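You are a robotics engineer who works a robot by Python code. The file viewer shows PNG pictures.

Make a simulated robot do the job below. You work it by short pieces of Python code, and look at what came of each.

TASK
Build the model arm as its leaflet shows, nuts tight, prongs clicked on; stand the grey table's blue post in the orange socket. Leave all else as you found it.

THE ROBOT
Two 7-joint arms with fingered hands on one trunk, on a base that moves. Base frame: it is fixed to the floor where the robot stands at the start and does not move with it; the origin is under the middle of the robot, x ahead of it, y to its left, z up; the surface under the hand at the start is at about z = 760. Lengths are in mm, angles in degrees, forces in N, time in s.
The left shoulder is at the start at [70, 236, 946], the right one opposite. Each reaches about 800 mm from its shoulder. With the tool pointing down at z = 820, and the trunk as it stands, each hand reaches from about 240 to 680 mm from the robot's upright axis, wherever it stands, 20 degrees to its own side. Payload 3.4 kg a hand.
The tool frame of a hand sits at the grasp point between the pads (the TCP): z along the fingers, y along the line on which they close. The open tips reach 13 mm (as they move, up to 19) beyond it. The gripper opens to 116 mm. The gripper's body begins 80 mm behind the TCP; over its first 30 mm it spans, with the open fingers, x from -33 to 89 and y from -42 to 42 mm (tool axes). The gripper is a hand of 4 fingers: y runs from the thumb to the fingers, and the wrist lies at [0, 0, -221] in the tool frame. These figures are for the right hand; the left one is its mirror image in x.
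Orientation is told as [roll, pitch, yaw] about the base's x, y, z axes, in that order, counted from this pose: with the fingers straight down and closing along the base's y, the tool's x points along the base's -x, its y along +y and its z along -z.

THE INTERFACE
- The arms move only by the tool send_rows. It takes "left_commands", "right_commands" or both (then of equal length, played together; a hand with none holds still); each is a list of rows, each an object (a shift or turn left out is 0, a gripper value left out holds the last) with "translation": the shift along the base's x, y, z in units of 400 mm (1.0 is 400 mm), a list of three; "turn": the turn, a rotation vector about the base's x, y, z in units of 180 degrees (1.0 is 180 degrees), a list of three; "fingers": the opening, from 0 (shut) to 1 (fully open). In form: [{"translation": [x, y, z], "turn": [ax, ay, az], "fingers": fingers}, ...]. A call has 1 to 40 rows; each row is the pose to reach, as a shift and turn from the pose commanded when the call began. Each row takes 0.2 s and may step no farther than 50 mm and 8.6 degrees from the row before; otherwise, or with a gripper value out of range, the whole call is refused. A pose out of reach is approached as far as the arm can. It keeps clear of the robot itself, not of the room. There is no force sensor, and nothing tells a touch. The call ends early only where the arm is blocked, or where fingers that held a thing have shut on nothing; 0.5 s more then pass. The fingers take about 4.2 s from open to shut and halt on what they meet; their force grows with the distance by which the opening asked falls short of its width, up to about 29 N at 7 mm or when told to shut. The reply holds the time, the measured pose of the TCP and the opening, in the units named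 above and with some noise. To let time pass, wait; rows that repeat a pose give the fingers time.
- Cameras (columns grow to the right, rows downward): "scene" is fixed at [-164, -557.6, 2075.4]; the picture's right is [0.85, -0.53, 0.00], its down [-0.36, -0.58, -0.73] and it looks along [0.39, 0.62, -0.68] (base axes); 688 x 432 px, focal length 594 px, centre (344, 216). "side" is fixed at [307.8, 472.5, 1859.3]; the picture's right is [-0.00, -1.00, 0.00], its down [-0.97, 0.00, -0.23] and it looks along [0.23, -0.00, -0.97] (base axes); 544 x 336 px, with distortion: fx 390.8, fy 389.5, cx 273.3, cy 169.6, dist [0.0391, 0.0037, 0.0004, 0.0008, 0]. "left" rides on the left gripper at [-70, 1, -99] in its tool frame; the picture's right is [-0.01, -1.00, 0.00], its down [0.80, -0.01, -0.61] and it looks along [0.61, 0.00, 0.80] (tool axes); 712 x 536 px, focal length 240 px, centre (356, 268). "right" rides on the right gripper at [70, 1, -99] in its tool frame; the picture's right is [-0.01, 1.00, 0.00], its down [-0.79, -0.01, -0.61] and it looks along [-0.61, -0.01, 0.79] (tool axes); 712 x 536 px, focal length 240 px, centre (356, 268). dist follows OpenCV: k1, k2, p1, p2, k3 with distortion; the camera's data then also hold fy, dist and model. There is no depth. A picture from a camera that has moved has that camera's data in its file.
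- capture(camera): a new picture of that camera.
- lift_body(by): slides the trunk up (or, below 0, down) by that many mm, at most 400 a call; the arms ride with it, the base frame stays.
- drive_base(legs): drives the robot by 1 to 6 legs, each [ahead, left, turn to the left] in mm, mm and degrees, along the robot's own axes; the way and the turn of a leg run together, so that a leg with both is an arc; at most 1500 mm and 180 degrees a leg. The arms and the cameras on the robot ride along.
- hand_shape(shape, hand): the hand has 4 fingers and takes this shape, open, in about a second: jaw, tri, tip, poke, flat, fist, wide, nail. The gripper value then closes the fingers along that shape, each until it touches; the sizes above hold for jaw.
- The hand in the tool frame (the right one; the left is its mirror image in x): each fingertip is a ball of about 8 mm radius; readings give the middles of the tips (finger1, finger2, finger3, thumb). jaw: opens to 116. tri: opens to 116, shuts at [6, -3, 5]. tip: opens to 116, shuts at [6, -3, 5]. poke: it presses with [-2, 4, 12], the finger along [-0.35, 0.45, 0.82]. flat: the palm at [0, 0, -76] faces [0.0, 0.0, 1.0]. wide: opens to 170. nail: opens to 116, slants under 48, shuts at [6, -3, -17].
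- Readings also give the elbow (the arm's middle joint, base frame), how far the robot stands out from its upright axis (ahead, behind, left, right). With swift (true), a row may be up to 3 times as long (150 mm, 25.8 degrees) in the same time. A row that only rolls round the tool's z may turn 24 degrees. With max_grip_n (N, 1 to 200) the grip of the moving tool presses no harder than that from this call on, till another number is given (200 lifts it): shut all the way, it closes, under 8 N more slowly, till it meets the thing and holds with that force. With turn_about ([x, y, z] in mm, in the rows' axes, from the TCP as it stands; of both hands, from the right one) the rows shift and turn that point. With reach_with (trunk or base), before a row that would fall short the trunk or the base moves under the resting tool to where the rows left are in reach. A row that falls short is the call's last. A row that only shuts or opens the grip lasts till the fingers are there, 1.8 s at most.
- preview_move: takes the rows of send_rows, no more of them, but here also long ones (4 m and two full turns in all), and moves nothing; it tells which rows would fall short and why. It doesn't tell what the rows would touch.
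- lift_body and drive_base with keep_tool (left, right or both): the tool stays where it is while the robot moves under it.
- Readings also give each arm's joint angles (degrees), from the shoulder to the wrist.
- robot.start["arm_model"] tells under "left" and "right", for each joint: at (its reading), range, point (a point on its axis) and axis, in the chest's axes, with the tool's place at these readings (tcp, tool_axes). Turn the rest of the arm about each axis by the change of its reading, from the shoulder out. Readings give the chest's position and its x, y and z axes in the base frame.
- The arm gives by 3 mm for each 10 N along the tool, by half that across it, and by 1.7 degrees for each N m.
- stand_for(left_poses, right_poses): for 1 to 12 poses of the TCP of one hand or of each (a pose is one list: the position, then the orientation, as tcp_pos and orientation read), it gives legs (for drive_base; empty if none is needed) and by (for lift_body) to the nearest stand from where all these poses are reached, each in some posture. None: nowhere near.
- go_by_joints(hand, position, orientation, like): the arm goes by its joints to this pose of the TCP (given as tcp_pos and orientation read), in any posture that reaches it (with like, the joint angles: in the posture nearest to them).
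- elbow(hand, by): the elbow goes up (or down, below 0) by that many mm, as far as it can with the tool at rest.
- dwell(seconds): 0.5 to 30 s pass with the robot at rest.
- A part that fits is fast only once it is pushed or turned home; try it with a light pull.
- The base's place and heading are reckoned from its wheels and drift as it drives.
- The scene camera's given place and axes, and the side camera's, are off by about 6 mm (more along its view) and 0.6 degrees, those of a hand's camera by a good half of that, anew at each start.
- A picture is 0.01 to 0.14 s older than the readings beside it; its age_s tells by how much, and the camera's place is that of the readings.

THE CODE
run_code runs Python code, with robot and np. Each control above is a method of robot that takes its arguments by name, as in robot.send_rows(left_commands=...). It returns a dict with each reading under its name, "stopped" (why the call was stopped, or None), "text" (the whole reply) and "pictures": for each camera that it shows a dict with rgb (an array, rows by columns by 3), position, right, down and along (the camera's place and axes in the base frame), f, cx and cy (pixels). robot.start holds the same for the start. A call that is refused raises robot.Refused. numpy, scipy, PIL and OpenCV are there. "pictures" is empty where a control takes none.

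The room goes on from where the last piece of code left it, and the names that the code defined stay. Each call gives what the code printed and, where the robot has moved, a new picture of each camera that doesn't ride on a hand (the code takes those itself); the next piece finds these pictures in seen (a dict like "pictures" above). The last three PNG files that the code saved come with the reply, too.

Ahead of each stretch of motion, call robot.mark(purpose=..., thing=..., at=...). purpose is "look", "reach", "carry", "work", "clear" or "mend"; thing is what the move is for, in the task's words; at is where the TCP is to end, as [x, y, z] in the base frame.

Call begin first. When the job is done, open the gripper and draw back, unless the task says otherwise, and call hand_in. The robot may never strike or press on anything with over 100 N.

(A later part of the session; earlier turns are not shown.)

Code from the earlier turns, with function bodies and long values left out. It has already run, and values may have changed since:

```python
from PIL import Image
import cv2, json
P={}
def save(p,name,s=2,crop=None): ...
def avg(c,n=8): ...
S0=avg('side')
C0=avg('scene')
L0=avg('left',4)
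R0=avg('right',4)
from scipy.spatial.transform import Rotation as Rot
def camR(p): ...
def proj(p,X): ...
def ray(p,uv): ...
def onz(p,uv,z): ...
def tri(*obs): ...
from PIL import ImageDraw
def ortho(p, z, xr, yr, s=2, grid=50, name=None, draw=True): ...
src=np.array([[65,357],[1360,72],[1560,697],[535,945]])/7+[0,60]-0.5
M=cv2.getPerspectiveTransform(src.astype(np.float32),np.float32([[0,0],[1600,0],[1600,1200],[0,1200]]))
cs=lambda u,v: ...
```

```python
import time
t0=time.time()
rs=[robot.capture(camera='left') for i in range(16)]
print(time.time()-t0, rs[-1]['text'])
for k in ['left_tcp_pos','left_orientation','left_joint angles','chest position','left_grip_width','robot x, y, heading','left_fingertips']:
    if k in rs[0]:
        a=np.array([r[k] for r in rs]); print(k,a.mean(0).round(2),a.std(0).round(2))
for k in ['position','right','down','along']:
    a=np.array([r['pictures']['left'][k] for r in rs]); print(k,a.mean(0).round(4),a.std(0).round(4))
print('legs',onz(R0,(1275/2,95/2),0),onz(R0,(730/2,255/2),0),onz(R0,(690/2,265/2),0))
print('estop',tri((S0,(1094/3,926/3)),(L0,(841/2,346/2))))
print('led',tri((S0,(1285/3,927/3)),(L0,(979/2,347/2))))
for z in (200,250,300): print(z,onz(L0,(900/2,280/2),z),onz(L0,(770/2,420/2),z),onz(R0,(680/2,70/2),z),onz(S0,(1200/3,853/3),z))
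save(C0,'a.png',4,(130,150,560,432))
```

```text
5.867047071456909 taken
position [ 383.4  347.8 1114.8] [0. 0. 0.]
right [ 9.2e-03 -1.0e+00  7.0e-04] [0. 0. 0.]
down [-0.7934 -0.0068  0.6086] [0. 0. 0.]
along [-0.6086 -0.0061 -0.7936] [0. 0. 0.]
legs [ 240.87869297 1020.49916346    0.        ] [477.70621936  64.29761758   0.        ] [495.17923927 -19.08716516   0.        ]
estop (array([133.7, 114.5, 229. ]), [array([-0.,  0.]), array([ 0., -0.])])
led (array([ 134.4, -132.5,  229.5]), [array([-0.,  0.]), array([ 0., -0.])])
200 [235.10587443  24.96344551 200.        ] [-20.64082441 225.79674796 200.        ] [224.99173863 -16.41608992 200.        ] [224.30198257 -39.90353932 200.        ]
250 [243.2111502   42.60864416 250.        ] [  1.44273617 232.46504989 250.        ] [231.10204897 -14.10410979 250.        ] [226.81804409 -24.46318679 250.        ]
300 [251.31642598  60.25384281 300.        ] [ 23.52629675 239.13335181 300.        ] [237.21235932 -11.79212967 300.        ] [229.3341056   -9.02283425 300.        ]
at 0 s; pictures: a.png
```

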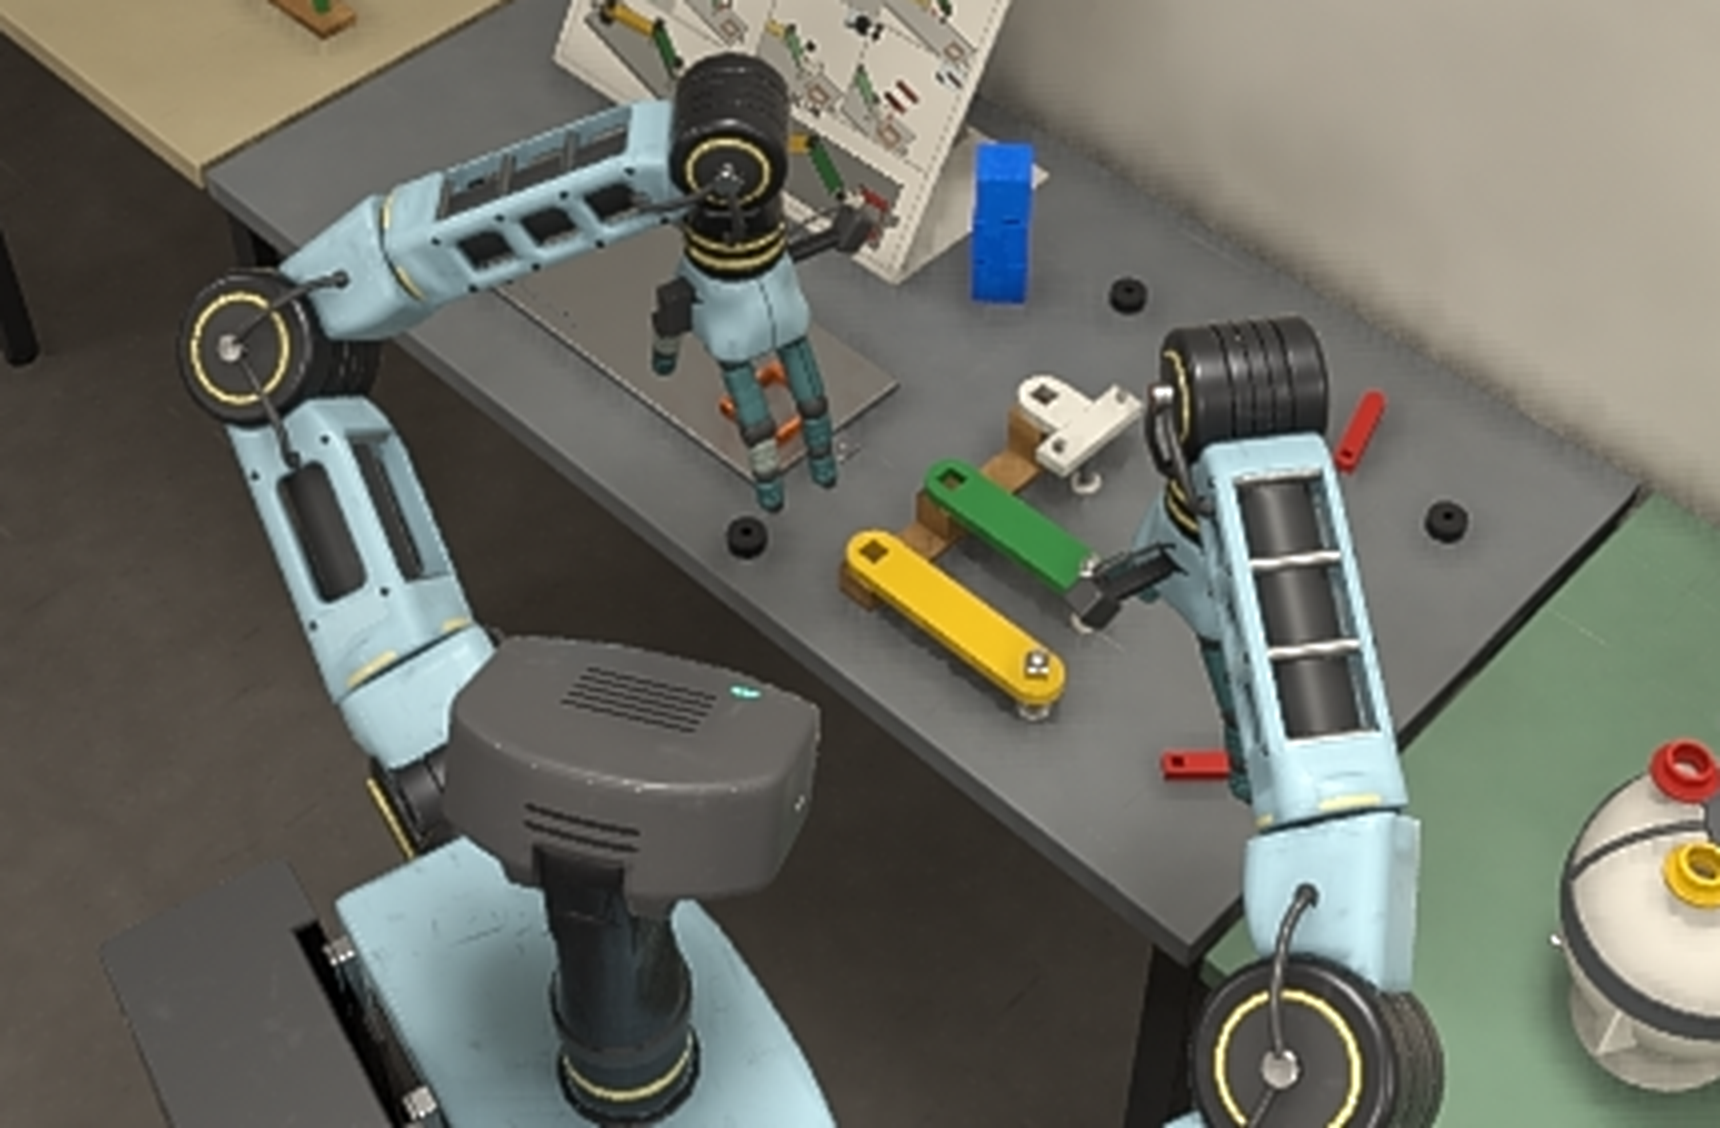

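```python
R0T=np.diag([-1.,1,-1])
def Rori(o): return Rot.from_euler('xyz',o,degrees=True).as_matrix()@R0T
def ori(R): return Rot.from_matrix(R@R0T).as_euler('xyz',degrees=True)
def Rz(a): return Rot.from_euler('z',a,degrees=True).as_matrix()
st=robot.start
def prev(stand,lift,pts,hand='left'):
    p0=np.array(st[hand+'_tcp_pos']); rows=[]
    for x,y,z,yaw in pts:
        q=Rz(-stand[2])@(np.array([x,y,z-lift])-[stand[0],stand[1],0])
        a=(yaw-stand[2]+180)%360-180
        rows.append(dict(translation=list((q-p0)/400),turn=[0,0,a/180]))
    try:
        r=robot.preview_move(**{hand+'_commands':rows}); print(r['text'])
    except robot.Refused as e: print('ref',e)
prev((0,0,0),130,[(437,298,900,104),(437,298,795,104)])
prev((30,270,0),130,[(467,568,870,104),(408,826,870,134),(408,826,795,134),(363,446,860,150),(363,446,772,150),(362,872,860,270),(362,872,810,270),(362,872,810,150),(362,872,810,0),(513,320,870,104),(513,320,805,104),(445,700,860,74)])
prev((195,75,-8),130,[(750,507,900,104),(750,507,772,170),(463,762,870,280),(463,762,820,280),(463,762,820,150),(463,762,820,0),(605,385,870,104),(605,385,815,104),(430,600,820,104)])
prev((195,75,-8),130,[(430,600,850,104),(805,193,772,170),(424,628,860,280),(424,628,830,150),(424,628,830,0),(535,110,772,149),(405,560,830,104)])
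prev((0,0,0),130,[(230,-330,1000,0)],'right')
im=Image.fromarray(L0['rgb'][180:380,130:600]).resize((470*3,600),Image.LANCZOS); d=ImageDraw.Draw(im)
for t in [[-19,66,5],[19,66,5],[19,-66,5],[-19,-66,5]]:
    c=np.array(st['left_tcp_pos'])+Rori(st['left_orientation'])@t
    v=c-L0['position']; v/=np.linalg.norm(v); a=np.cross(v,[0,0,1]);a/=np.linalg.norm(a);b=np.cross(v,a)
    th=np.linspace(0,6.3,40); uv=(proj(L0,c+8*(np.outer(np.cos(th),a)+np.outer(np.sin(th),b)))-[130,180])*3
    d.line([tuple(x) for x in uv],fill=(255,0,0))
im.save('a.png')
```

```text
every row is in reach
left fingertips at the last pose, as now bent (base frame): [[367.0, 300.0, 661.0], [377.0, 263.0, 661.0], [505.0, 295.0, 661.0], [496.0, 332.0, 661.0]]
left hand would fall short: row 6, 7, 8 (row 6: joint 7 at its end (1 is at the shoulder); short by 28.0 mm and 16.0 degrees; another posture of the arm reaches the last pose; with reach_with the robot looks for a place from which the rows are in reach)
left fingertips at the last pose, as now bent (base frame): [[356.0, 466.0, 726.0], [345.0, 430.0, 726.0], [472.0, 393.0, 726.0], [483.0, 430.0, 726.0]]
left hand would fall short: row 3, 4, 5 (row 3: joint 7 at its end (1 is at the shoulder); short by 42.0 mm and 26.0 degrees; another posture of the arm reaches the last pose; with reach_with the robot looks for a place from which the rows are in reach)
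left fingertips at the last pose, as now bent (base frame): [[90.0, 545.0, 686.0], [105.0, 510.0, 686.0], [227.0, 559.0, 686.0], [213.0, 595.0, 686.0]]
left hand would fall short: row 3, 4, 6, 7 (row 3: joint 7 at its end (1 is at the shoulder); short by 20.0 mm and 8.0 degrees; another posture of the arm reaches the last pose; with reach_with the robot looks for a place from which the rows are in reach)
left fingertips at the last pose, as now bent (base frame): [[71.0, 502.0, 696.0], [85.0, 467.0, 696.0], [208.0, 516.0, 696.0], [194.0, 551.0, 696.0]]
every row is in reach
right fingertips at the last pose, as now bent (base frame): [[209.0, -266.0, 865.0], [247.0, -266.0, 865.0], [247.0, -398.0, 865.0], [209.0, -398.0, 865.0]]
at 0 s; pictures: scene, side, a.png
```

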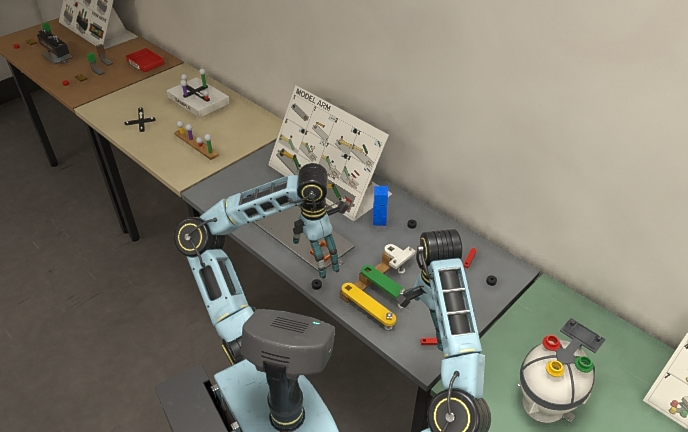

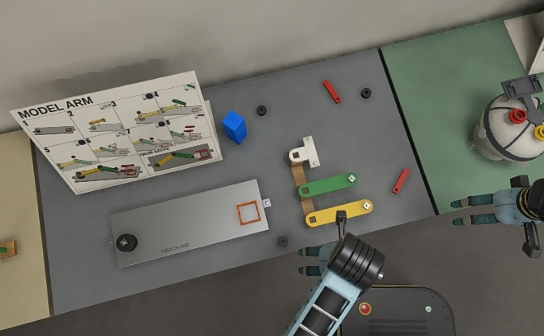

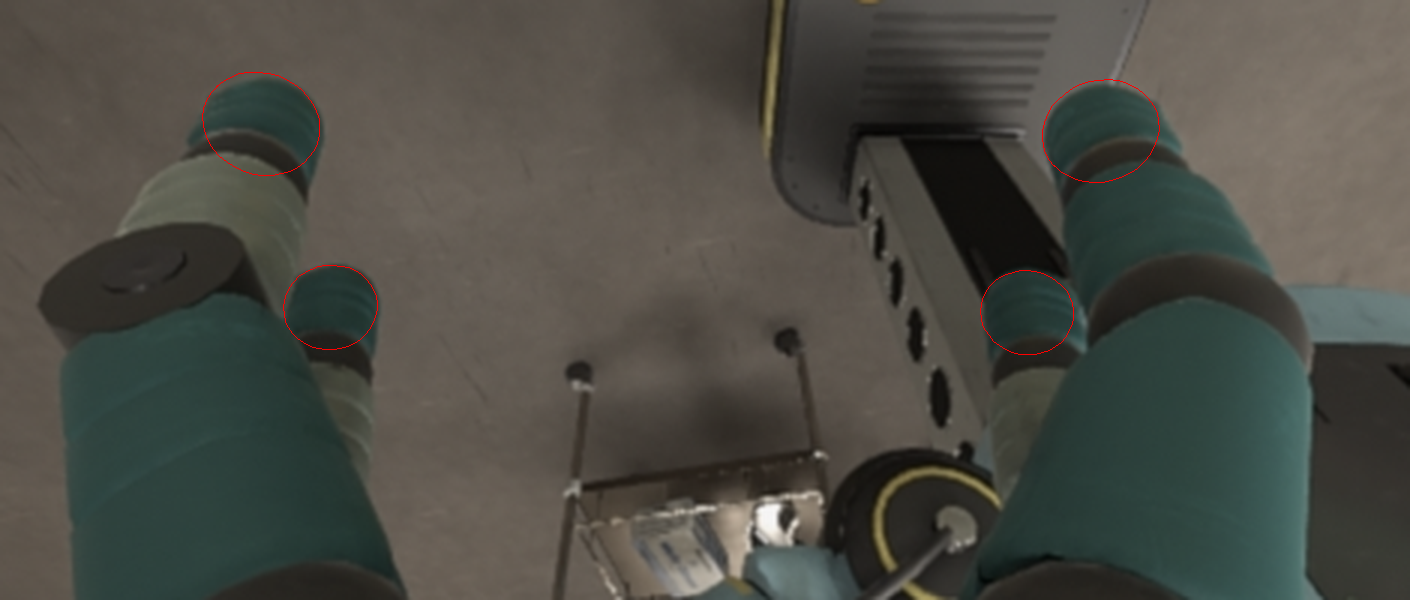

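```python
LAST=[robot.start]
CMD={'left':[np.array([312.6,346.6,1016.2]),0.0],'right':[np.array([411.1,27.6,1042.0]),0.0]}   # commanded position, yaw
def brief(r,h='left'):
    LAST.append(r)
    print('t',r['t'],'stop',r['stopped'],'| tcp',r[h+'_tcp_pos'],'ori',r[h+'_orientation'],'w',r[h+'_grip_width'],'| q',r[h+'_joint angles'],'elb',r[h+'_elbow'],'chest z',r['chest position'][2])
def path(h,wps,v=40,w=8.0,blend=True,n=None,f0=None):
    # wps: list of (x,y,z,yaw); smooth rounded path with eased ends -> array of poses
    P=np.array([list(CMD[h][0])+[CMD[h][1]]]+[list(q) for q in wps],float)
    D=[P[0]]
    for i in range(1,len(P)):
        if blend and i<len(P)-1:
            la=np.linalg.norm(P[i,:3]-P[i-1,:3]);lb=np.linalg.norm(P[i+1,:3]-P[i,:3])
            a=P[i]+(P[i-1]-P[i])*min(.45,50/max(la,1e-6)); b=P[i]+(P[i+1]-P[i])*min(.45,50/max(lb,1e-6))
            for t in np.linspace(0,1,15): D.append((1-t)**2*a+2*t*(1-t)*P[i]+t*t*b)
        else: D.append(P[i])
    D=np.array(D); d=np.diff(D,axis=0)
    s=np.r_[0,np.cumsum(np.maximum(np.linalg.norm(d[:,:3],axis=1)/v,np.abs(d[:,3])/w)+1e-9)]
    def prof(n): 
        k=np.arange(n); return np.minimum(1,np.minimum(k+1,n-k)/2.5)
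    if n is None:
        n=1
        while prof(n).sum()<s[-1]: n+=1
    u=np.cumsum(prof(n)); u=u/u[-1]*s[-1]
    return np.stack([np.interp(u,s,D[:,j]) for j in range(4)],1)
def rows_of(h,Q,f=None):
    p0,y0=CMD[h]; out=[]
    for i,q in enumerate(Q):
        r=dict(translation=[float(x) for x in (q[:3]-p0)/400],turn=[0,0,float((q[3]-y0)/180)])
        if f is not None:
            fi=f if np.isscalar(f) else f[i]
            if fi is not None: r['fingers']=float(fi)
        out.append(r)
    return out
def play(Q,f=None,h='left',pre=False,**kw):
    Q=np.array(Q,float); rows=rows_of(h,Q,f)
    if pre:
        t=robot.preview_move(**{h+'_commands':rows})['text']
        if not t.startswith('every row'): print(t); raise RuntimeError('preview')
    r=robot.send_rows(**{h+'_commands':rows},**kw); CMD[h]=[Q[-1,:3].copy(),Q[-1,3]]
    brief(r,h); return r
def go(wps,f=None,h='left',v=40,w=8.0,pre=False,blend=True,**kw): return play(path(h,wps,v,w,blend),f,h,pre,**kw)
print('ystud',tri((S0,(210+1098/7,70+950/7)),(C0,cs(595,812))), 'yhole',tri((S0,(210+720/7,70+1048/7)),(C0,cs(349,648))),tri((S0,(210+720/7,70+1048/7)),(C0,cs(349,648)),(L0,(672/2,63/2))))
robot.mark(purpose='reach',thing='yellow link of the model arm',at=[437,302,798])
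r=robot.lift_body(by=130,keep_tool='both'); brief(r); brief(r,'right')
CMD['left'][0]=np.array(r['left_tcp_pos']);CMD['right'][0]=np.array(r['right_tcp_pos'])
Ql=path('left',[(395,335,960,50)],n=10); Qr=path('right',[(330,-290,1020,0)],n=10)
r=robot.send_rows(left_commands=rows_of('left',Ql,0.7),right_commands=rows_of('right',Qr))
CMD['left']=[Ql[-1,:3],Ql[-1,3]];CMD['right']=[Qr[-1,:3],Qr[-1,3]]
brief(r); print(r['text'], r['pictures'].keys())
L1=avg('left',4); print({k:v for k,v in L1.items() if k!='rgb'}); save(L1,'a.png',2)
```

```text
ystud (array([459.2, 218.2, 801.6]), [array([ 0.1, -0.1]), array([-0.1,  0. ])]) yhole (array([421.9, 364.6, 790.8]), [array([ 0., -0.]), array([-0.,  0.])]) (array([422.8, 365.8, 789.7]), [array([-0.5, -0.3]), array([ 0. , -0.1]), array([1.6, 1.5])])
t 2.8 stop None | tcp [312.8, 346.4, 1016.2] ori [-0.1, 0.1, 0.0] w 115.7 | q [16.1, 93.1, 16.8, 126.9, -66.3, 113.7, -48.1] elb [88.5, 509.6, 1105.7] chest z 1077.1
t 2.8 stop None | tcp [411.0, 27.4, 1041.9] ori [-0.1, 0.1, 0.0] w 115.8 | q [117.7, 10.5, -88.4, 84.3, -63.3, 98.9, 166.2] elb [311.4, -259.3, 1201.7] chest z 1077.1
t 6.1 stop None | tcp [392.7, 335.4, 961.7] ori [-0.2, 0.1, 50.1] w 82.6 | q [-10.5, 117.1, 18.6, 116.7, -63.1, 83.8, -7.8] elb [122.7, 475.2, 1202.3] chest z 1076.5
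t: 6.1
left_tcp_pos: [392.7, 335.4, 961.7]
left_orientation: [-0.2, 0.1, 50.1]
left_grip_width: 82.6
left_shape: jaw
left_fingertips: [[-18.7, 47.8, 5.5], [18.4, 46.7, 4.7], [18.8, -48.7, 4.4], [-18.8, -48.7, 5.1]]
left_joint angles: [-10.5, 117.1, 18.6, 116.7, -63.1, 83.8, -7.8]
left_elbow: [122.7, 475.2, 1202.3]
right_tcp_pos: [328.8, -292.2, 1019.6]
right_orientation: [0.0, 0.1, 0.0]
right_grip_width: 115.8
right_shape: jaw
right_fingertips: [[18.8, 65.6, 5.0], [-19.9, 66.1, 5.7], [-19.2, -66.4, 4.5], [19.1, -66.3, 4.8]]
right_joint angles: [126.2, 78.7, -93.7, 126.8, -64.1, 110.6, 142.6]
right_elbow: [139.6, -501.3, 1127.9]
left joints allow a turn about the tool's z of: [170.0, -190.0]
right joints allow a turn about the tool's z of: [30.0, -310.0]
trunk travel left (down, up): [-583.0, 357.0]
robot x, y, heading: [-0.2, -0.4, 0.1]
stands out: [464.0, 263.0, 552.0, 564.0]
chest position: [2.8, 0.5, 1076.5]
chest axes: [[1.0, 0.0, -0.0017], [0.0, 1.0, -0.0001], [0.0017, 0.0001, 1.0]] dict_keys([])
{'position': array([ 438. ,  389.3, 1060.1]), 'right': array([ 0.7718, -0.6358,  0.0014]), 'down': array([-0.5059, -0.6128,  0.6071]), 'along': array([-0.3851, -0.4694, -0.7946]), 'f': 239.7, 'cx': 356.0, 'cy': 268.0, 'age_s': 0.032, 'r': {'stopped': None, 'taken': ''}}
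at 6 s; pictures: scene, side, a.png
```

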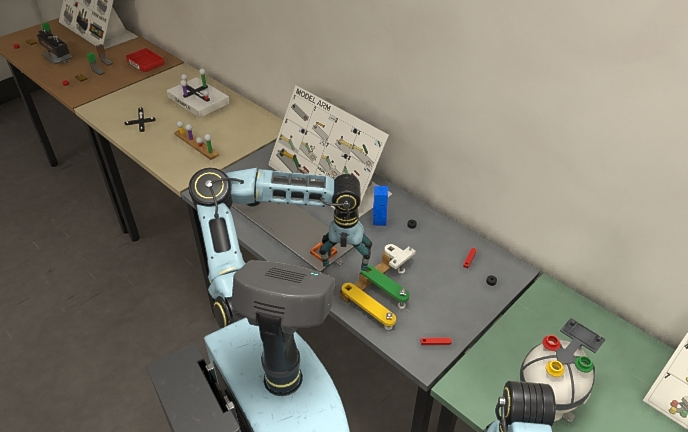

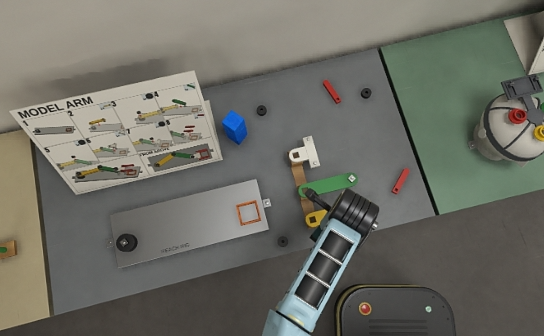

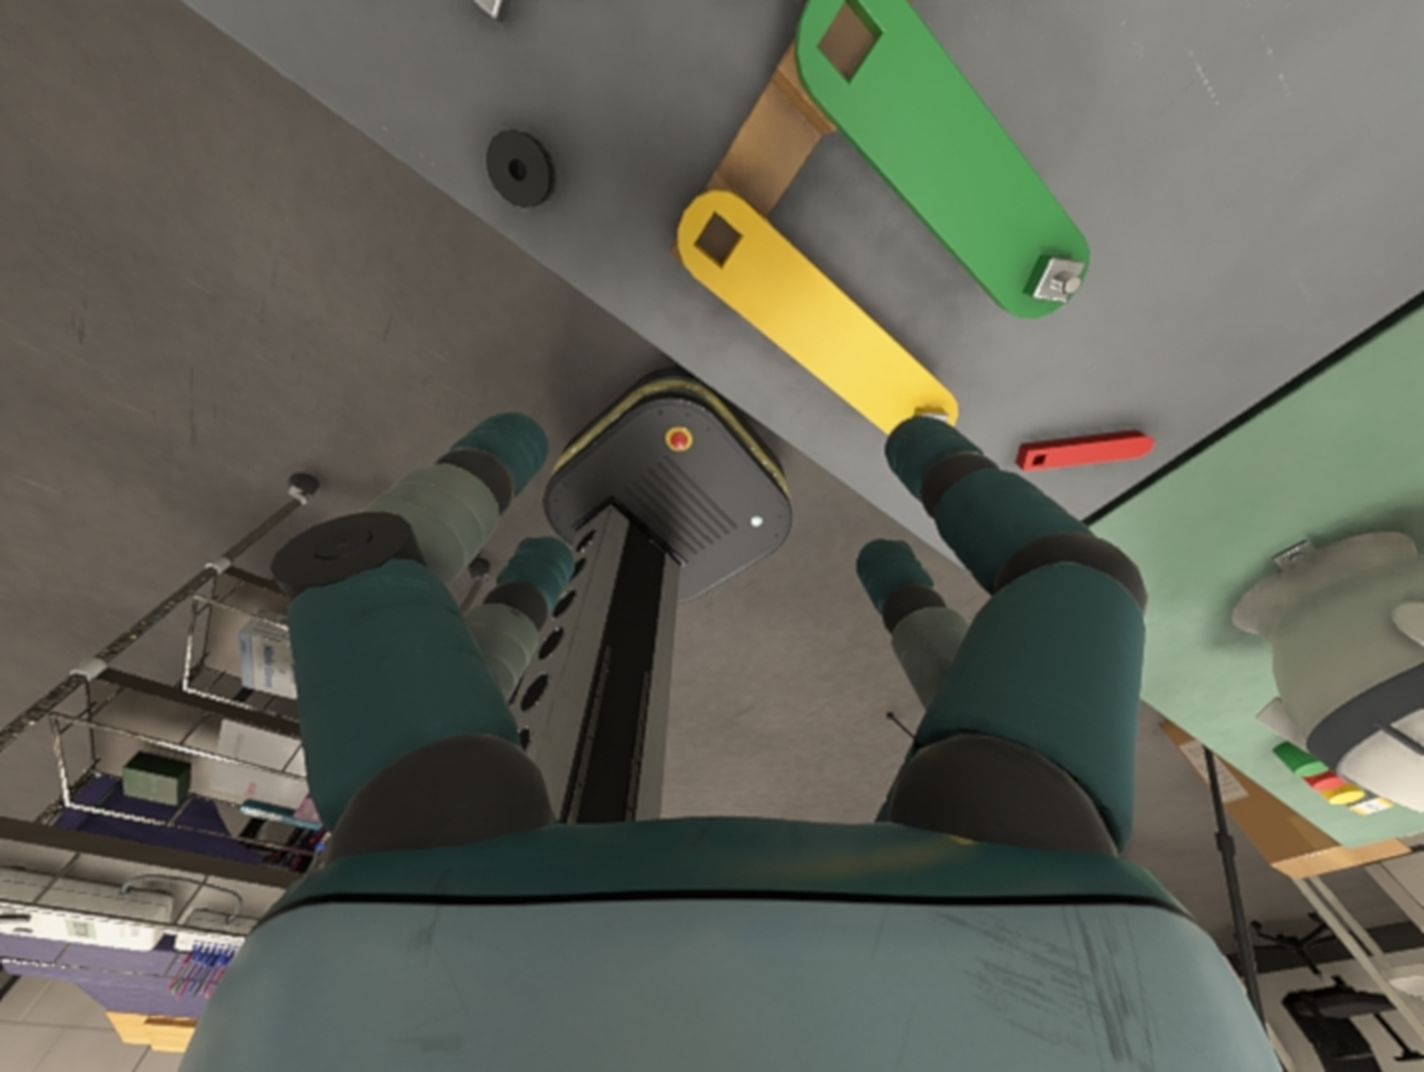

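```python
C1=avg('scene',6); S1=avg('side',4)
L1['rd']=LAST[-1]; L0['rd']=robot.start
go([(438.6,299.5,850,104.1)],f=0.55)
def look(n=4,name='a.png',s=2):
    p=avg('left',n); p['rd']=LAST[-1]; p['cmd']=(CMD['left'][0].copy(),CMD['left'][1]); VIEWS.append(p)
    if name: save(p,name,s)
    return p
VIEWS=[L0,L1]
L2=look()
for p in VIEWS:
    R=Rori(p['rd']['left_orientation']); print(R.T@(p['position']-p['rd']['left_tcp_pos']), (camR(p)@R).round(4).tolist())
```

```text
t 8.3 stop None | tcp [436.9, 300.0, 852.6] ori [0.1, 0.0, 103.9] w 63.9 | q [-33.6, 134.0, 18.1, 112.3, -61.1, 57.5, 47.8] elb [202.0, 428.6, 1224.6] chest z 1076.5
[-70.92850046   1.02839061 -98.32588792] [[-0.0092, -1.0, 0.001], [0.7945, -0.0079, -0.6072], [0.6072, -0.0047, 0.7946]]
[-70.23602244  -0.52235367 -98.52151185] [[-0.0073, -1.0, 0.002], [0.7957, -0.0071, -0.6057], [0.6057, -0.0028, 0.7957]]
[-70.042591     0.96871336 -98.29845899] [[-0.0117, -0.9999, -0.0006], [0.7934, -0.009, -0.6086], [0.6086, -0.0076, 0.7935]]
at 8 s; pictures: scene, side, a.png
```

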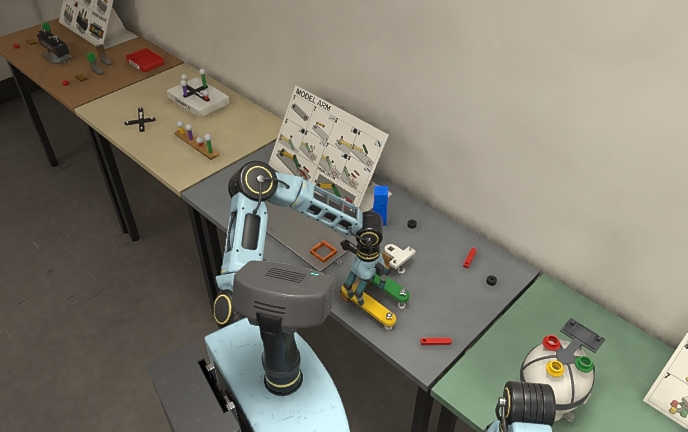

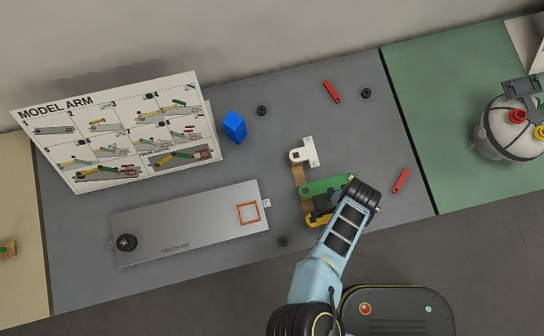

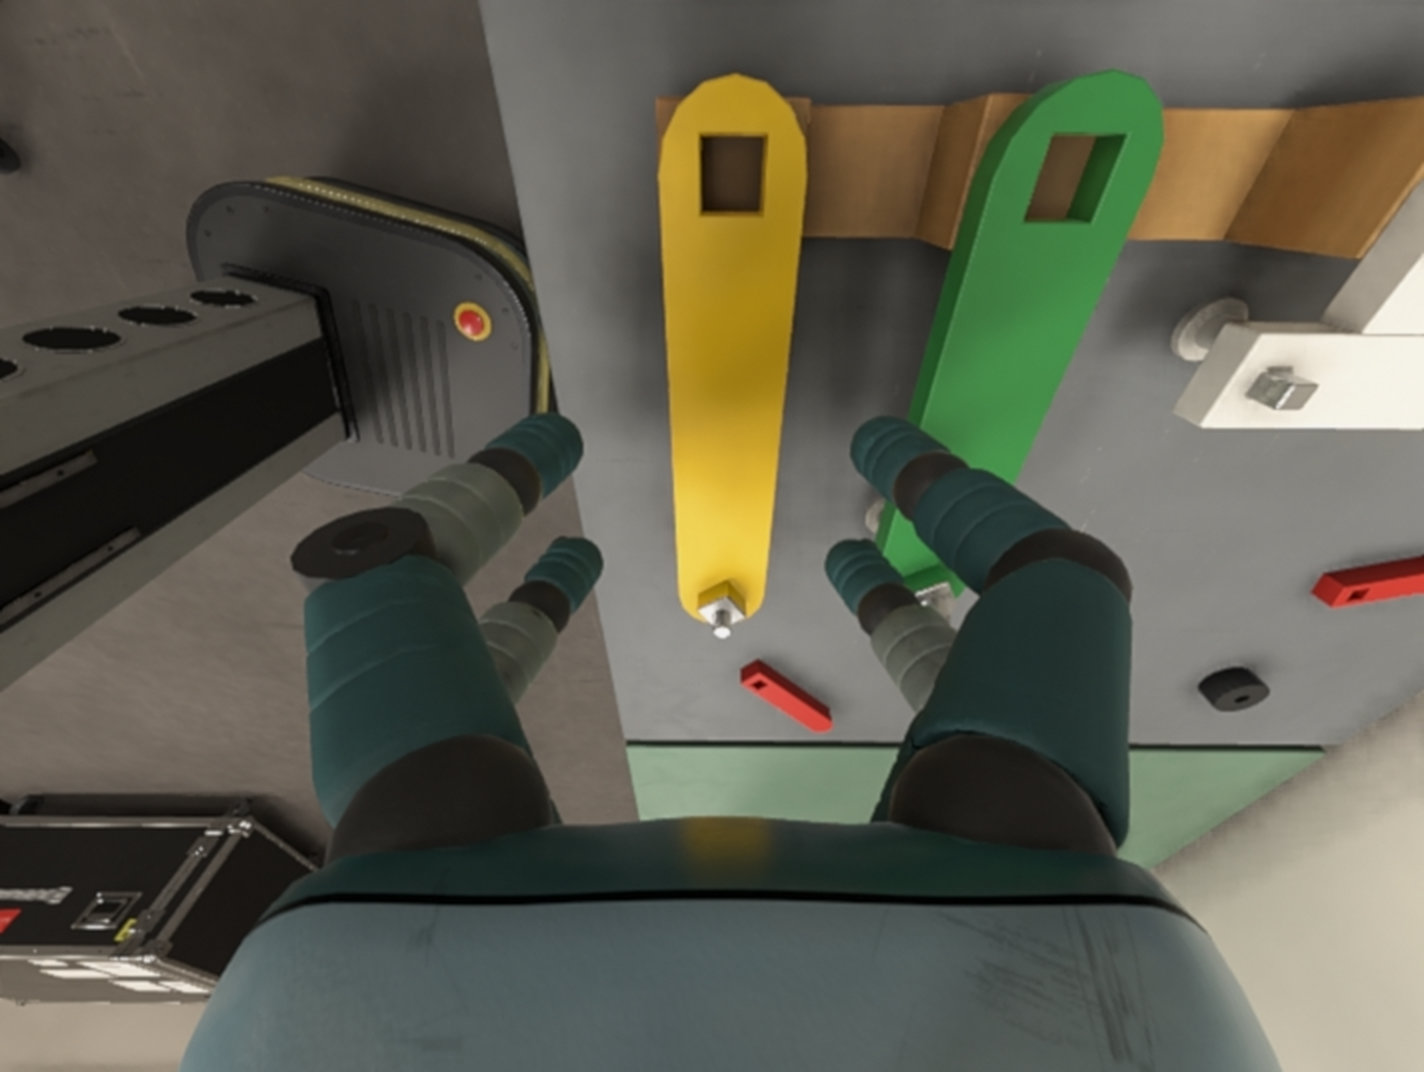

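```python
from scipy.optimize import least_squares
from scipy.ndimage import map_coordinates, gaussian_filter
MT=np.array([-70.3,0.6,-98.5]); _M=np.mean([camR(p)@Rori(p['rd']['left_orientation']) for p in VIEWS],0); U,_,V=np.linalg.svd(_M); MR=U@V  # cam<-tool
def toolpose(p):
    R=camR(p).T@MR; return p['position']-R@MT,R
HE=dict(hx=0,hy=0,hz=0,ha=0,hb=0,hc=0)
def cam(p,q=None,vid=None):
    q=HE if q is None or 'hx' not in q and vid is None else q
    g=lambda k:q.get(k,HE[k])
    t,R=toolpose(p)
    if vid is not None and vid+'x' in q:
        t=t+[q[vid+'x'],q[vid+'y'],q[vid+'z']]; R=Rot.from_rotvec(np.radians([q[vid+'a'],q[vid+'b'],q[vid+'c']])).as_matrix()@R
    pos=t+R@(MT+[g('hx'),g('hy'),g('hz')]); C=(R@Rot.from_rotvec(np.radians([g('ha'),g('hb'),g('hc')])).as_matrix()@MR.T).T
    return dict(position=pos,right=C[0],down=C[1],along=C[2],f=p['f'],cx=p['cx'],cy=p['cy'],rgb=p['rgb'])
def seg(a,b,n=8,m=.15): return np.array(a,float)+np.outer(np.linspace(m,1-m,n),np.array(b,float)-a)
def loc(q,k,P):
    R=Rz(q[k+'t'])
    if k+'p' in q: R=R@Rot.from_euler('yx',[q[k+'p'],q.get(k+'r',0)],degrees=True).as_matrix()
    return np.asarray(P,float)@R.T+[q[k+'x'],q[k+'y'],q[k+'z']]
def sq(a,z=0,c=(0,0),rot=0,which=(0,1,2,3),n=8,m=.15):
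    # edges: 0:+x 1:+y 2:-x 3:-y
    C=np.array([[a,-a,0],[a,a,0],[-a,a,0],[-a,-a,0]])@Rz(rot).T+[c[0],c[1],z]
    return [seg(C[i],C[(i+1)%4],n,m) for i in which]
def circ(c,r,a0=0,a1=360,n=24):
    t=np.radians(np.linspace(a0,a1,n)); return np.array(c,float)+r*np.stack([np.cos(t),np.sin(t),0*t],1)
def findedge(img,uv,nrm,rad):
    s=np.arange(-rad-1,rad+1.01,.25); tg=np.stack([-nrm[:,1],nrm[:,0]],1); prof=0
    for o in (-1,0,1):
        P=uv[:,None]+s[None,:,None]*nrm[:,None]+o*.7*tg[:,None]-.5
        prof=prof+np.stack([map_coordinates(img[...,c],[P[...,1],P[...,0]],order=3,prefilter=False,mode='nearest') for c in range(3)],-1)/3
    g=np.linalg.norm(prof[:,2:]-prof[:,:-2],axis=-1)*2; s=s[1:-1]
    w=np.exp(-.5*(s/(rad*1.0))**2); 
    pk=(g[:,1:-1]>=g[:,:-2])&(g[:,1:-1]>=g[:,2:]); sc=np.where(pk,(g*w)[:,1:-1],0); i=sc.argmax(1)+1; k=np.arange(len(i))
    a,b,c=g[k,i-1],g[k,i],g[k,i+1]; off=s[i]+.25*.5*(a-c)/np.minimum(a-2*b+c,-1e-9)
    ok=(sc.max(1)>2.0)&(uv[:,0]>2)&(uv[:,1]>2)&(uv[:,0]<img.shape[1]-2)&(uv[:,1]<img.shape[0]-2)
    return uv+np.clip(off,-rad-1,rad+1)[:,None]*nrm,ok
def fit(q0,free,obs,pts=(),rads=(4,2.5,1.5),verbose=True,sig=.3):
    # free: name->prior sigma ; obs: (view,vid,func(q)->list of polylines) ; pts: (view,vid,func,uv)
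    q=dict(q0); names=list(free); x0=np.array([q0[n] for n in names],float); sg=np.array([free[n] for n in names],float); x=x0.copy()
    for rad in rads:
        M=[]
        for p,vid,fn in obs:
            c=cam(p,q,vid); Ls=[proj(c,l) for l in fn(q)]
            uv=np.concatenate(Ls); t=np.concatenate([np.gradient(l,axis=0) for l in Ls]); t/=np.linalg.norm(t,axis=1)[:,None]; nrm=np.stack([t[:,1],-t[:,0]],1)
            e,ok=findedge(p['rgb'].astype(float),uv,nrm,rad); M.append((e,nrm,ok))
        def res(x,split=False):
            qq=dict(q); qq.update(zip(names,x)); r=[]
            for (p,vid,fn),(e,nrm,ok) in zip(obs,M):
                r.append((((proj(cam(p,qq,vid),np.concatenate(fn(qq)))-e)*nrm).sum(1))[ok])
            for p,vid,fn,uv in pts: r.append(proj(cam(p,qq,vid),np.array(fn(qq)))-uv)
            if split: return r
            r=np.concatenate(r)/sig; r=np.sign(r)*np.sqrt(2*np.log1p(r*r/2)) if rad<3 else np.sign(r)*np.sqrt(2*(np.sqrt(1+r*r)-1))
            return np.r_[r,(x-x0)/sg]
        s=least_squares(lambda d:res(x+d),np.zeros(len(x)),method='lm',diff_step=None); x=x+s.x; q.update(zip(names,x))
    sd=np.sqrt(np.diag(np.linalg.pinv(s.jac.T@s.jac)))
    if verbose:
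        print(' '.join(f'{n}={v:.2f}({e:.2f})' for n,v,e in zip(names,x,sd))); print('med px',[round(float(np.median(np.abs(r))),2) for r in res(x,True)])
    return q
def overlay(p,lines,name=None,s=4,q=None,vid=None,pad=25,crop=None,gain=1):
    c=cam(p,q,vid) if p['f']<300 else p; Ls=[proj(c,l) for l in lines]
    if crop is None:
        A=np.concatenate(Ls); crop=(int(max(0,A[:,0].min()-pad)),int(max(0,A[:,1].min()-pad)),int(min(p['rgb'].shape[1],A[:,0].max()+pad)),int(min(p['rgb'].shape[0],A[:,1].max()+pad)))
    a=p['rgb'][crop[1]:crop[3],crop[0]:crop[2]]
    if gain!=1: a=(255*(a/255.)**(1/gain)).astype(np.uint8)
    s=min(s,1500/a.shape[1],1200/a.shape[0])
    im=Image.fromarray(a).resize((round(a.shape[1]*s),round(a.shape[0]*s)),Image.BICUBIC); d=ImageDraw.Draw(im)
    for l in Ls: d.line([tuple(x) for x in (l-crop[:2])*s],fill=(255,0,255))
    if name: im.save(name)
    return im
h=lambda u,v:np.array([u/2,v/2])
for a,b,c in [((652,46),(716,211),(766,135)),((686,34),(743,236),(762,213)),((693,81),(722,267),(701,212)),((660,92),(694,241),(700,134))]:
    print(tri((L0,h(*a)),(L1,h(*b)),(L2,h(*c))))
for b,c in [((883,34),(1091,223)),((849,82),(1024,222)),((818,46),(1054,133))]: print(tri((L1,h(*b)),(L2,h(*c))))
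print('prong',tri((L1,h(1038,460)),(L2,h(759,684))))
print('nut',tri((L1,h(517,170)),(L0,h(541,204))))
print('estop',tri((L0,h(841,346)),(L1,h(679,439)),(L2,h(470,322))))
```

```text
(array([430. , 376.8, 792.5]), [array([-0.4, -1.2]), array([-0.5, -0.6]), array([-1.8,  1.8])])
(array([434.1, 360.8, 791.7]), [array([-0.5, -0.9]), array([-0.1, -0.7]), array([-2.1,  1.6])])
(array([417.9, 357.1, 791.2]), [array([ 0.1, -0.7]), array([-0.3, -0.7]), array([-1.4,  0.9])])
(array([414. , 373.7, 787.6]), [array([ 0.2, -0.5]), array([-0.3, -0.3]), array([-0.6,  0.1])])
(array([510.4, 380.3, 813.1]), [array([-0.4, -0.4]), array([-0.2,  1. ])])
(array([494.8, 376.6, 812.6]), [array([-0.1, -0.1]), array([-0.1,  0.3])])
(array([490.7, 392.4, 812.9]), [array([-0.4, -0.2]), array([-0.1,  0.9])])
prong (array([510.3, 128.8, 771. ]), [array([ 0.4, -0.8]), array([-0.8,  0.4])])
nut (array([365.7, 448.7, 769.3]), [array([-0.1, -0. ]), array([ 0., -0.])])
estop (array([136.6, 118.6, 240.3]), [array([-0.3,  0.1]), array([-0. ,  0.4]), array([0.6, 0.1])])
at 8 s; pictures: none, as the robot has not moved
```

```python
q=dict(HE); free=dict(hx=2,hy=2,hz=3,ha=.3,hb=.3,hc=.3)
def addview(q,free,v,sp=.3,sa=.08):
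    for k in 'xyz': q[v+k]=0; free[v+k]=sp
    for k in 'abc': q[v+k]=0; free[v+k]=sa
def add(q,free,**kw):
    for k,(v,s) in kw.items(): q[k]=v; free[k]=s
for v in ('v0','v1','v2'): addview(q,free,v)
add(q,free,Yx=(424,10),Yy=(367,10),Yz=(793,10),Yt=(-76,3),a=(8.4,2),b=(19,3),Gx=(500,10),Gy=(386,10),Gz=(812,10),Gt=(-76,3),th=(12,4),Nx=(365.7,10),Ny=(448.7,10),Nz=(772,8),Nr=(15,2),nr=(4,1),Tz=(760,8),Tu=(432,10),Tt=(14.2,1),Tv=(-85,15),
    Ex=(136,20),Ey=(118,20),Ez=(240,30),Px=(510,10),Py=(128,10),Pz=(770,10))
tab=lambda q,u,v:Rz(q['Tt'])@[u,v,q['Tz']]
side=lambda q,k,sg,x0,x1,z=0,n=14:loc(q,k,seg([x0,sg*q['b'],z],[x1,sg*q['b'],z],n,0))
hole=lambda q,k,which=(0,1,2,3):[loc(q,k,l) for l in sq(q['a'],which=which)]
nut=lambda q:[circ([q['Nx'],q['Ny'],q['Nz']],q['nr'],n=12),circ([q['Nx'],q['Ny'],q['Nz']],q['Nr'],40,200,14)]
obs=[(L0,'v0',lambda q:hole(q,'Y')+[side(q,'Y',-1,5,140)]),(L0,'v0',nut),(L0,'v0',lambda q:[seg(tab(q,q['Tu'],-50),tab(q,q['Tu'],650),20,0)]),
     (L1,'v1',lambda q:hole(q,'Y')+[side(q,'Y',-1,5,120),side(q,'Y',1,20,130)]),(L1,'v1',nut),(L1,'v1',lambda q:hole(q,'G',(0,2,3))+[side(q,'G',1,15,120),side(q,'G',-1,25,120,-q['th'])]),
     (L1,'v1',lambda q:[seg(tab(q,q['Tu'],100),tab(q,q['Tu'],480),20,0)]),
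     (L2,'v2',lambda q:hole(q,'Y')+[side(q,'Y',-1,5,140),side(q,'Y',1,20,140)]),(L2,'v2',lambda q:hole(q,'G')+[side(q,'G',1,5,80),side(q,'G',-1,20,65,-q['th']),side(q,'G',-1,10,60)]),
     (L2,'v2',lambda q:[seg(tab(q,q['Tu'],210),tab(q,q['Tu'],285),10,0),seg(tab(q,q['Tu'],-70),tab(q,q['Tu'],50),10,0)])]
E=lambda q:[q['Ex'],q['Ey'],q['Ez']]; PP=lambda q:[q['Px'],q['Py'],q['Pz']]
pts=[(L0,'v0',E,h(841,346)),(L1,'v1',E,h(679,439)),(L2,'v2',E,h(470,322)),(L1,'v1',PP,h(1038,460)),(L2,'v2',PP,h(759,684))]
q1=fit(q,free,obs,pts,rads=(5,3,2,1.5))
for p,v,n in((L0,'v0','a.png'),(L1,'v1','b.png'),(L2,'v2','c.png')):
    overlay(p,sum([o[2](q1) for o in obs if o[1]==v],[]),n,q=q1,vid=v)
BA0=(q1,dict(free),list(obs),list(pts))
```

```text
hx=-1.84(0.42) hy=1.49(0.53) hz=0.19(2.43) ha=0.02(0.11) hb=0.25(0.09) hc=-0.09(0.24) v0x=0.03(0.28) v0y=0.08(0.28) v0z=0.22(0.28) v0a=0.03(0.07) v0b=-0.03(0.07) v0c=-0.05(0.05) v1x=0.06(0.24) v1y=-0.13(0.24) v1z=-0.28(0.24) v1a=-0.03(0.06) v1b=0.02(0.06) v1c=0.11(0.05) v2x=-0.10(0.28) v2y=0.04(0.28) v2z=0.06(0.28) v2a=-0.01(0.07) v2b=-0.03(0.07) v2c=-0.05(0.05) Yx=423.10(0.37) Yy=368.09(0.37) Yz=797.07(2.47) Yt=-75.79(0.24) a=8.32(0.03) b=19.08(0.07) Gx=500.72(0.48) Gy=387.83(0.54) Gz=809.14(2.46) Gt=-75.69(0.25) th=10.99(0.16) Nx=366.04(0.51) Ny=448.49(0.48) Nz=772.83(2.55) Nr=14.52(0.10) nr=4.01(0.06) Tz=757.96(2.52) Tu=431.09(1.24) Tt=14.22(0.24) Tv=-85.00(15.00) Ex=138.33(5.42) Ey=120.34(5.60) Ez=249.73(15.31) Px=509.61(1.29) Py=129.79(2.20) Pz=771.64(2.91)
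med px [0.07, 0.09, 0.1, 0.1, 0.09, 0.2, 0.18, 0.14, 0.1, 0.06, 0.19, 0.19, 0.12, 0.11, 0.1]
at 8 s; pictures: a.png, b.png, c.png
```

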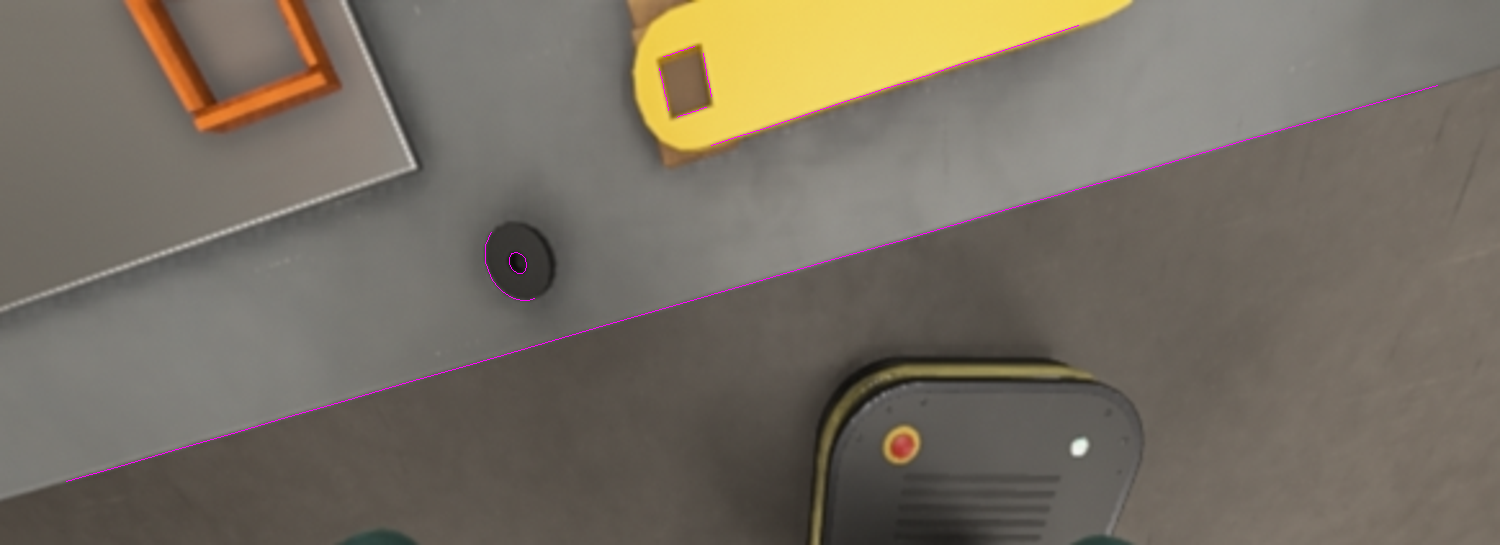

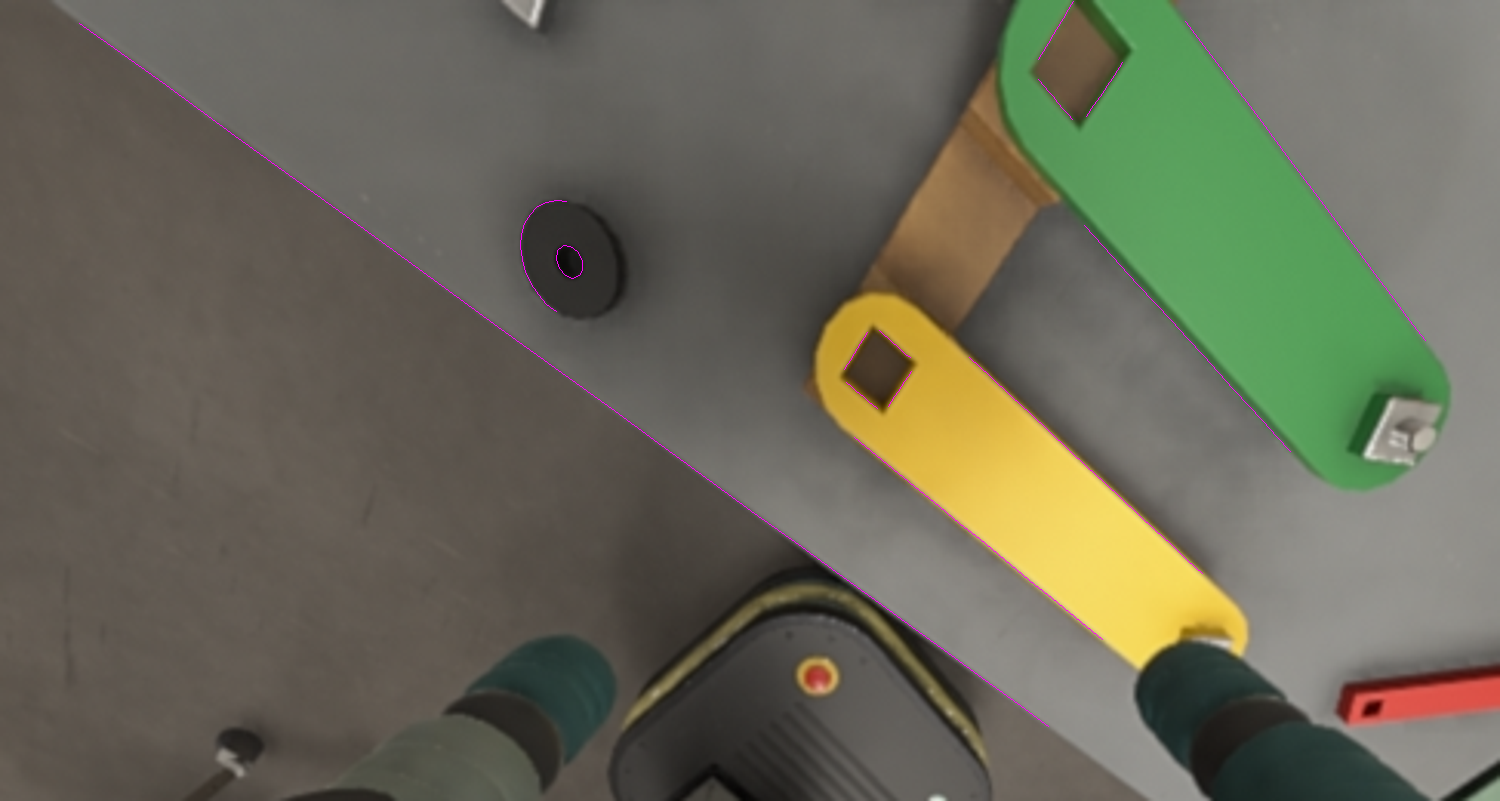

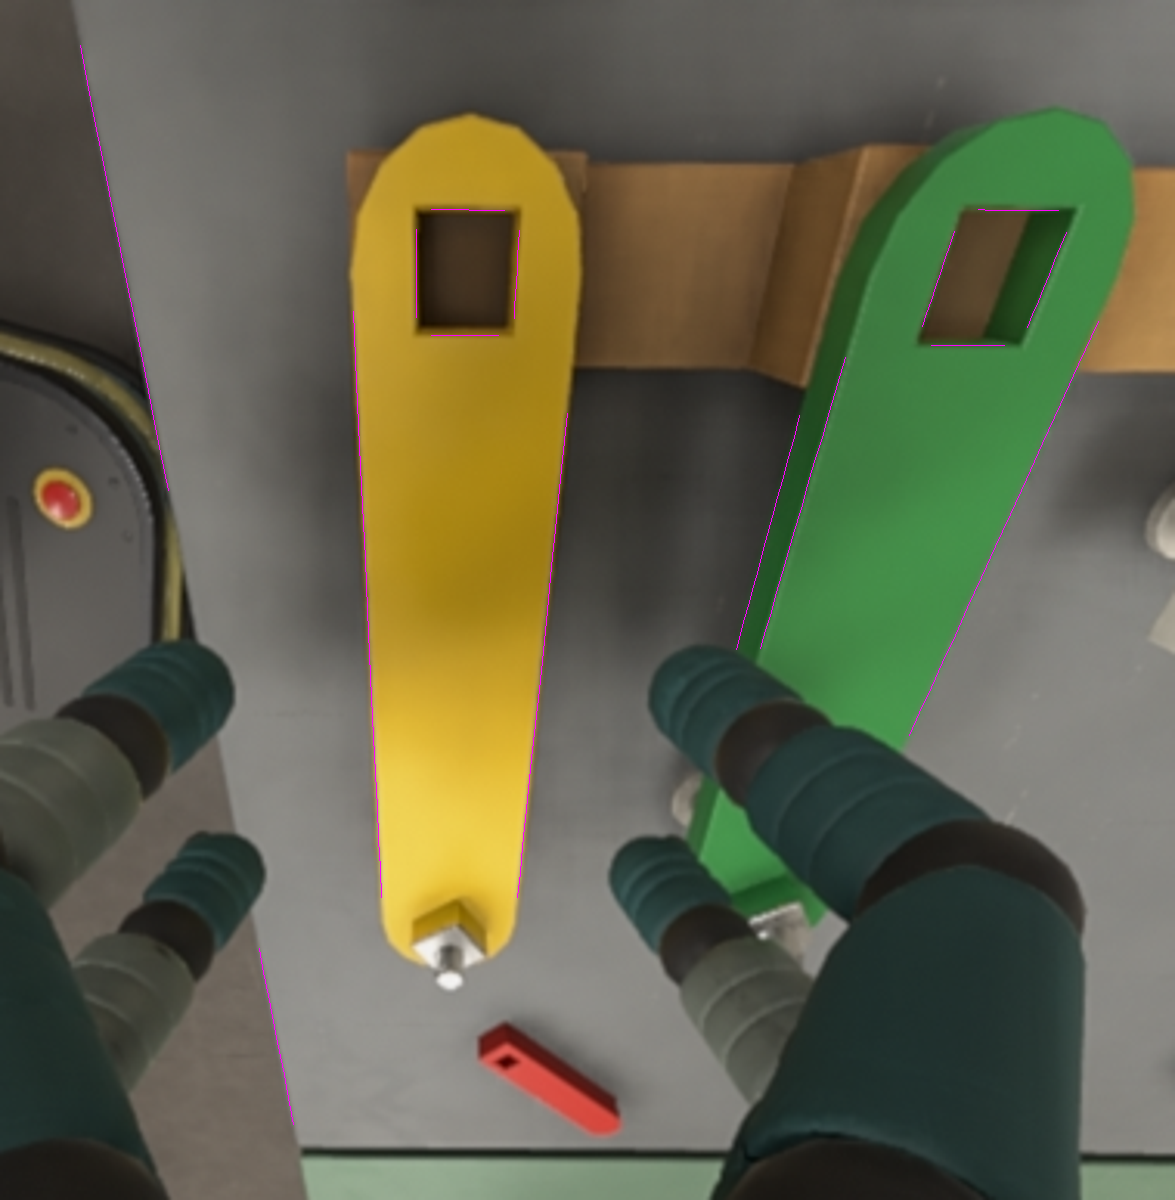

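```python
q=dict(q1); free2=dict(free); 
for k in list(q):
    if k[0]=='v' or k[0]=='h': q[k]=0
q['Tz']=760; free2['Tz']=.4; q['hy']=.9; free2['hy']=.3
q['hx']=-1.5; q['hz']=-2
for k in ('Yz','Gz','Nz','Pz'): q[k]+=2
q1=fit(q,free2,obs,pts,rads=(3,2,1.5))
HE.update({k:q1[k] for k in HE})
def now(p=None):
    if p is None: p=robot.capture(camera='left')['pictures']['left']
    t,R=toolpose(p); o=ori(R); y=CMD['left'][1]; o[2]=y+(o[2]-y+180)%360-180
    return t,o
def err(p=None):
    t,o=now(p); c=CMD['left']; e=np.r_[t-c[0],o[2]-c[1]]; print('actual',t.round(2),o.round(2),'actual-cmd',e.round(2)); return e
e=err()
g=loc(q1,'Y',[70,0,-1.3]); tgt=np.r_[g,q1['Yt']+180]; print(tgt)
go([tgt-e],v=25)
e=err()
L3=look()
```

```text
hx=-1.94(0.42) hy=1.03(0.26) hz=-1.45(1.02) ha=-0.07(0.09) hb=0.24(0.08) hc=-0.10(0.24) v0x=0.04(0.28) v0y=0.12(0.28) v0z=0.22(0.27) v0a=0.04(0.07) v0b=-0.03(0.07) v0c=-0.04(0.05) v1x=0.07(0.24) v1y=-0.08(0.24) v1z=-0.27(0.24) v1a=-0.04(0.06) v1b=0.02(0.06) v1c=0.11(0.05) v2x=-0.11(0.28) v2y=-0.04(0.26) v2z=0.05(0.28) v2a=0.00(0.07) v2b=-0.03(0.07) v2c=-0.05(0.05) Yx=423.27(0.31) Yy=368.21(0.36) Yz=798.77(0.74) Yt=-75.79(0.24) a=8.31(0.03) b=19.07(0.07) Gx=500.90(0.43) Gy=387.97(0.53) Gz=810.69(0.85) Gt=-75.70(0.25) th=11.02(0.16) Nx=366.21(0.47) Ny=448.59(0.47) Nz=774.78(0.85) Nr=14.51(0.10) nr=4.01(0.06) Tz=760.01(0.40) Tu=431.45(1.20) Tt=14.24(0.24) Tv=-85.00(15.00) Ex=141.70(4.59) Ey=124.07(4.56) Ez=261.48(12.43) Px=509.60(1.29) Py=130.53(2.14) Pz=773.58(1.80)
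med px [0.07, 0.09, 0.1, 0.1, 0.08, 0.18, 0.18, 0.14, 0.1, 0.05, 0.19, 0.2, 0.15, 0.09, 0.09]
actual [436.94 299.56 852.53] [2.0000e-02 1.0000e-01 1.0403e+02] actual-cmd [-1.66  0.06  2.53 -0.07]
[440.45719993 300.35532063 797.47200937 104.21329896]
t 9.7 stop None | tcp [439.4, 299.7, 795.6] ori [0.2, 0.1, 104.1] w 63.9 | q [-45.0, 133.0, 21.1, 110.0, -68.3, 52.4, 51.5] elb [228.4, 429.3, 1195.3] chest z 1076.4
actual [439.63 299.74 795.76] [2.0000e-01 5.0000e-02 1.0421e+02] actual-cmd [-2.49 -0.55  0.81 -0.07]
at 10 s; pictures: scene, side, a.png
```

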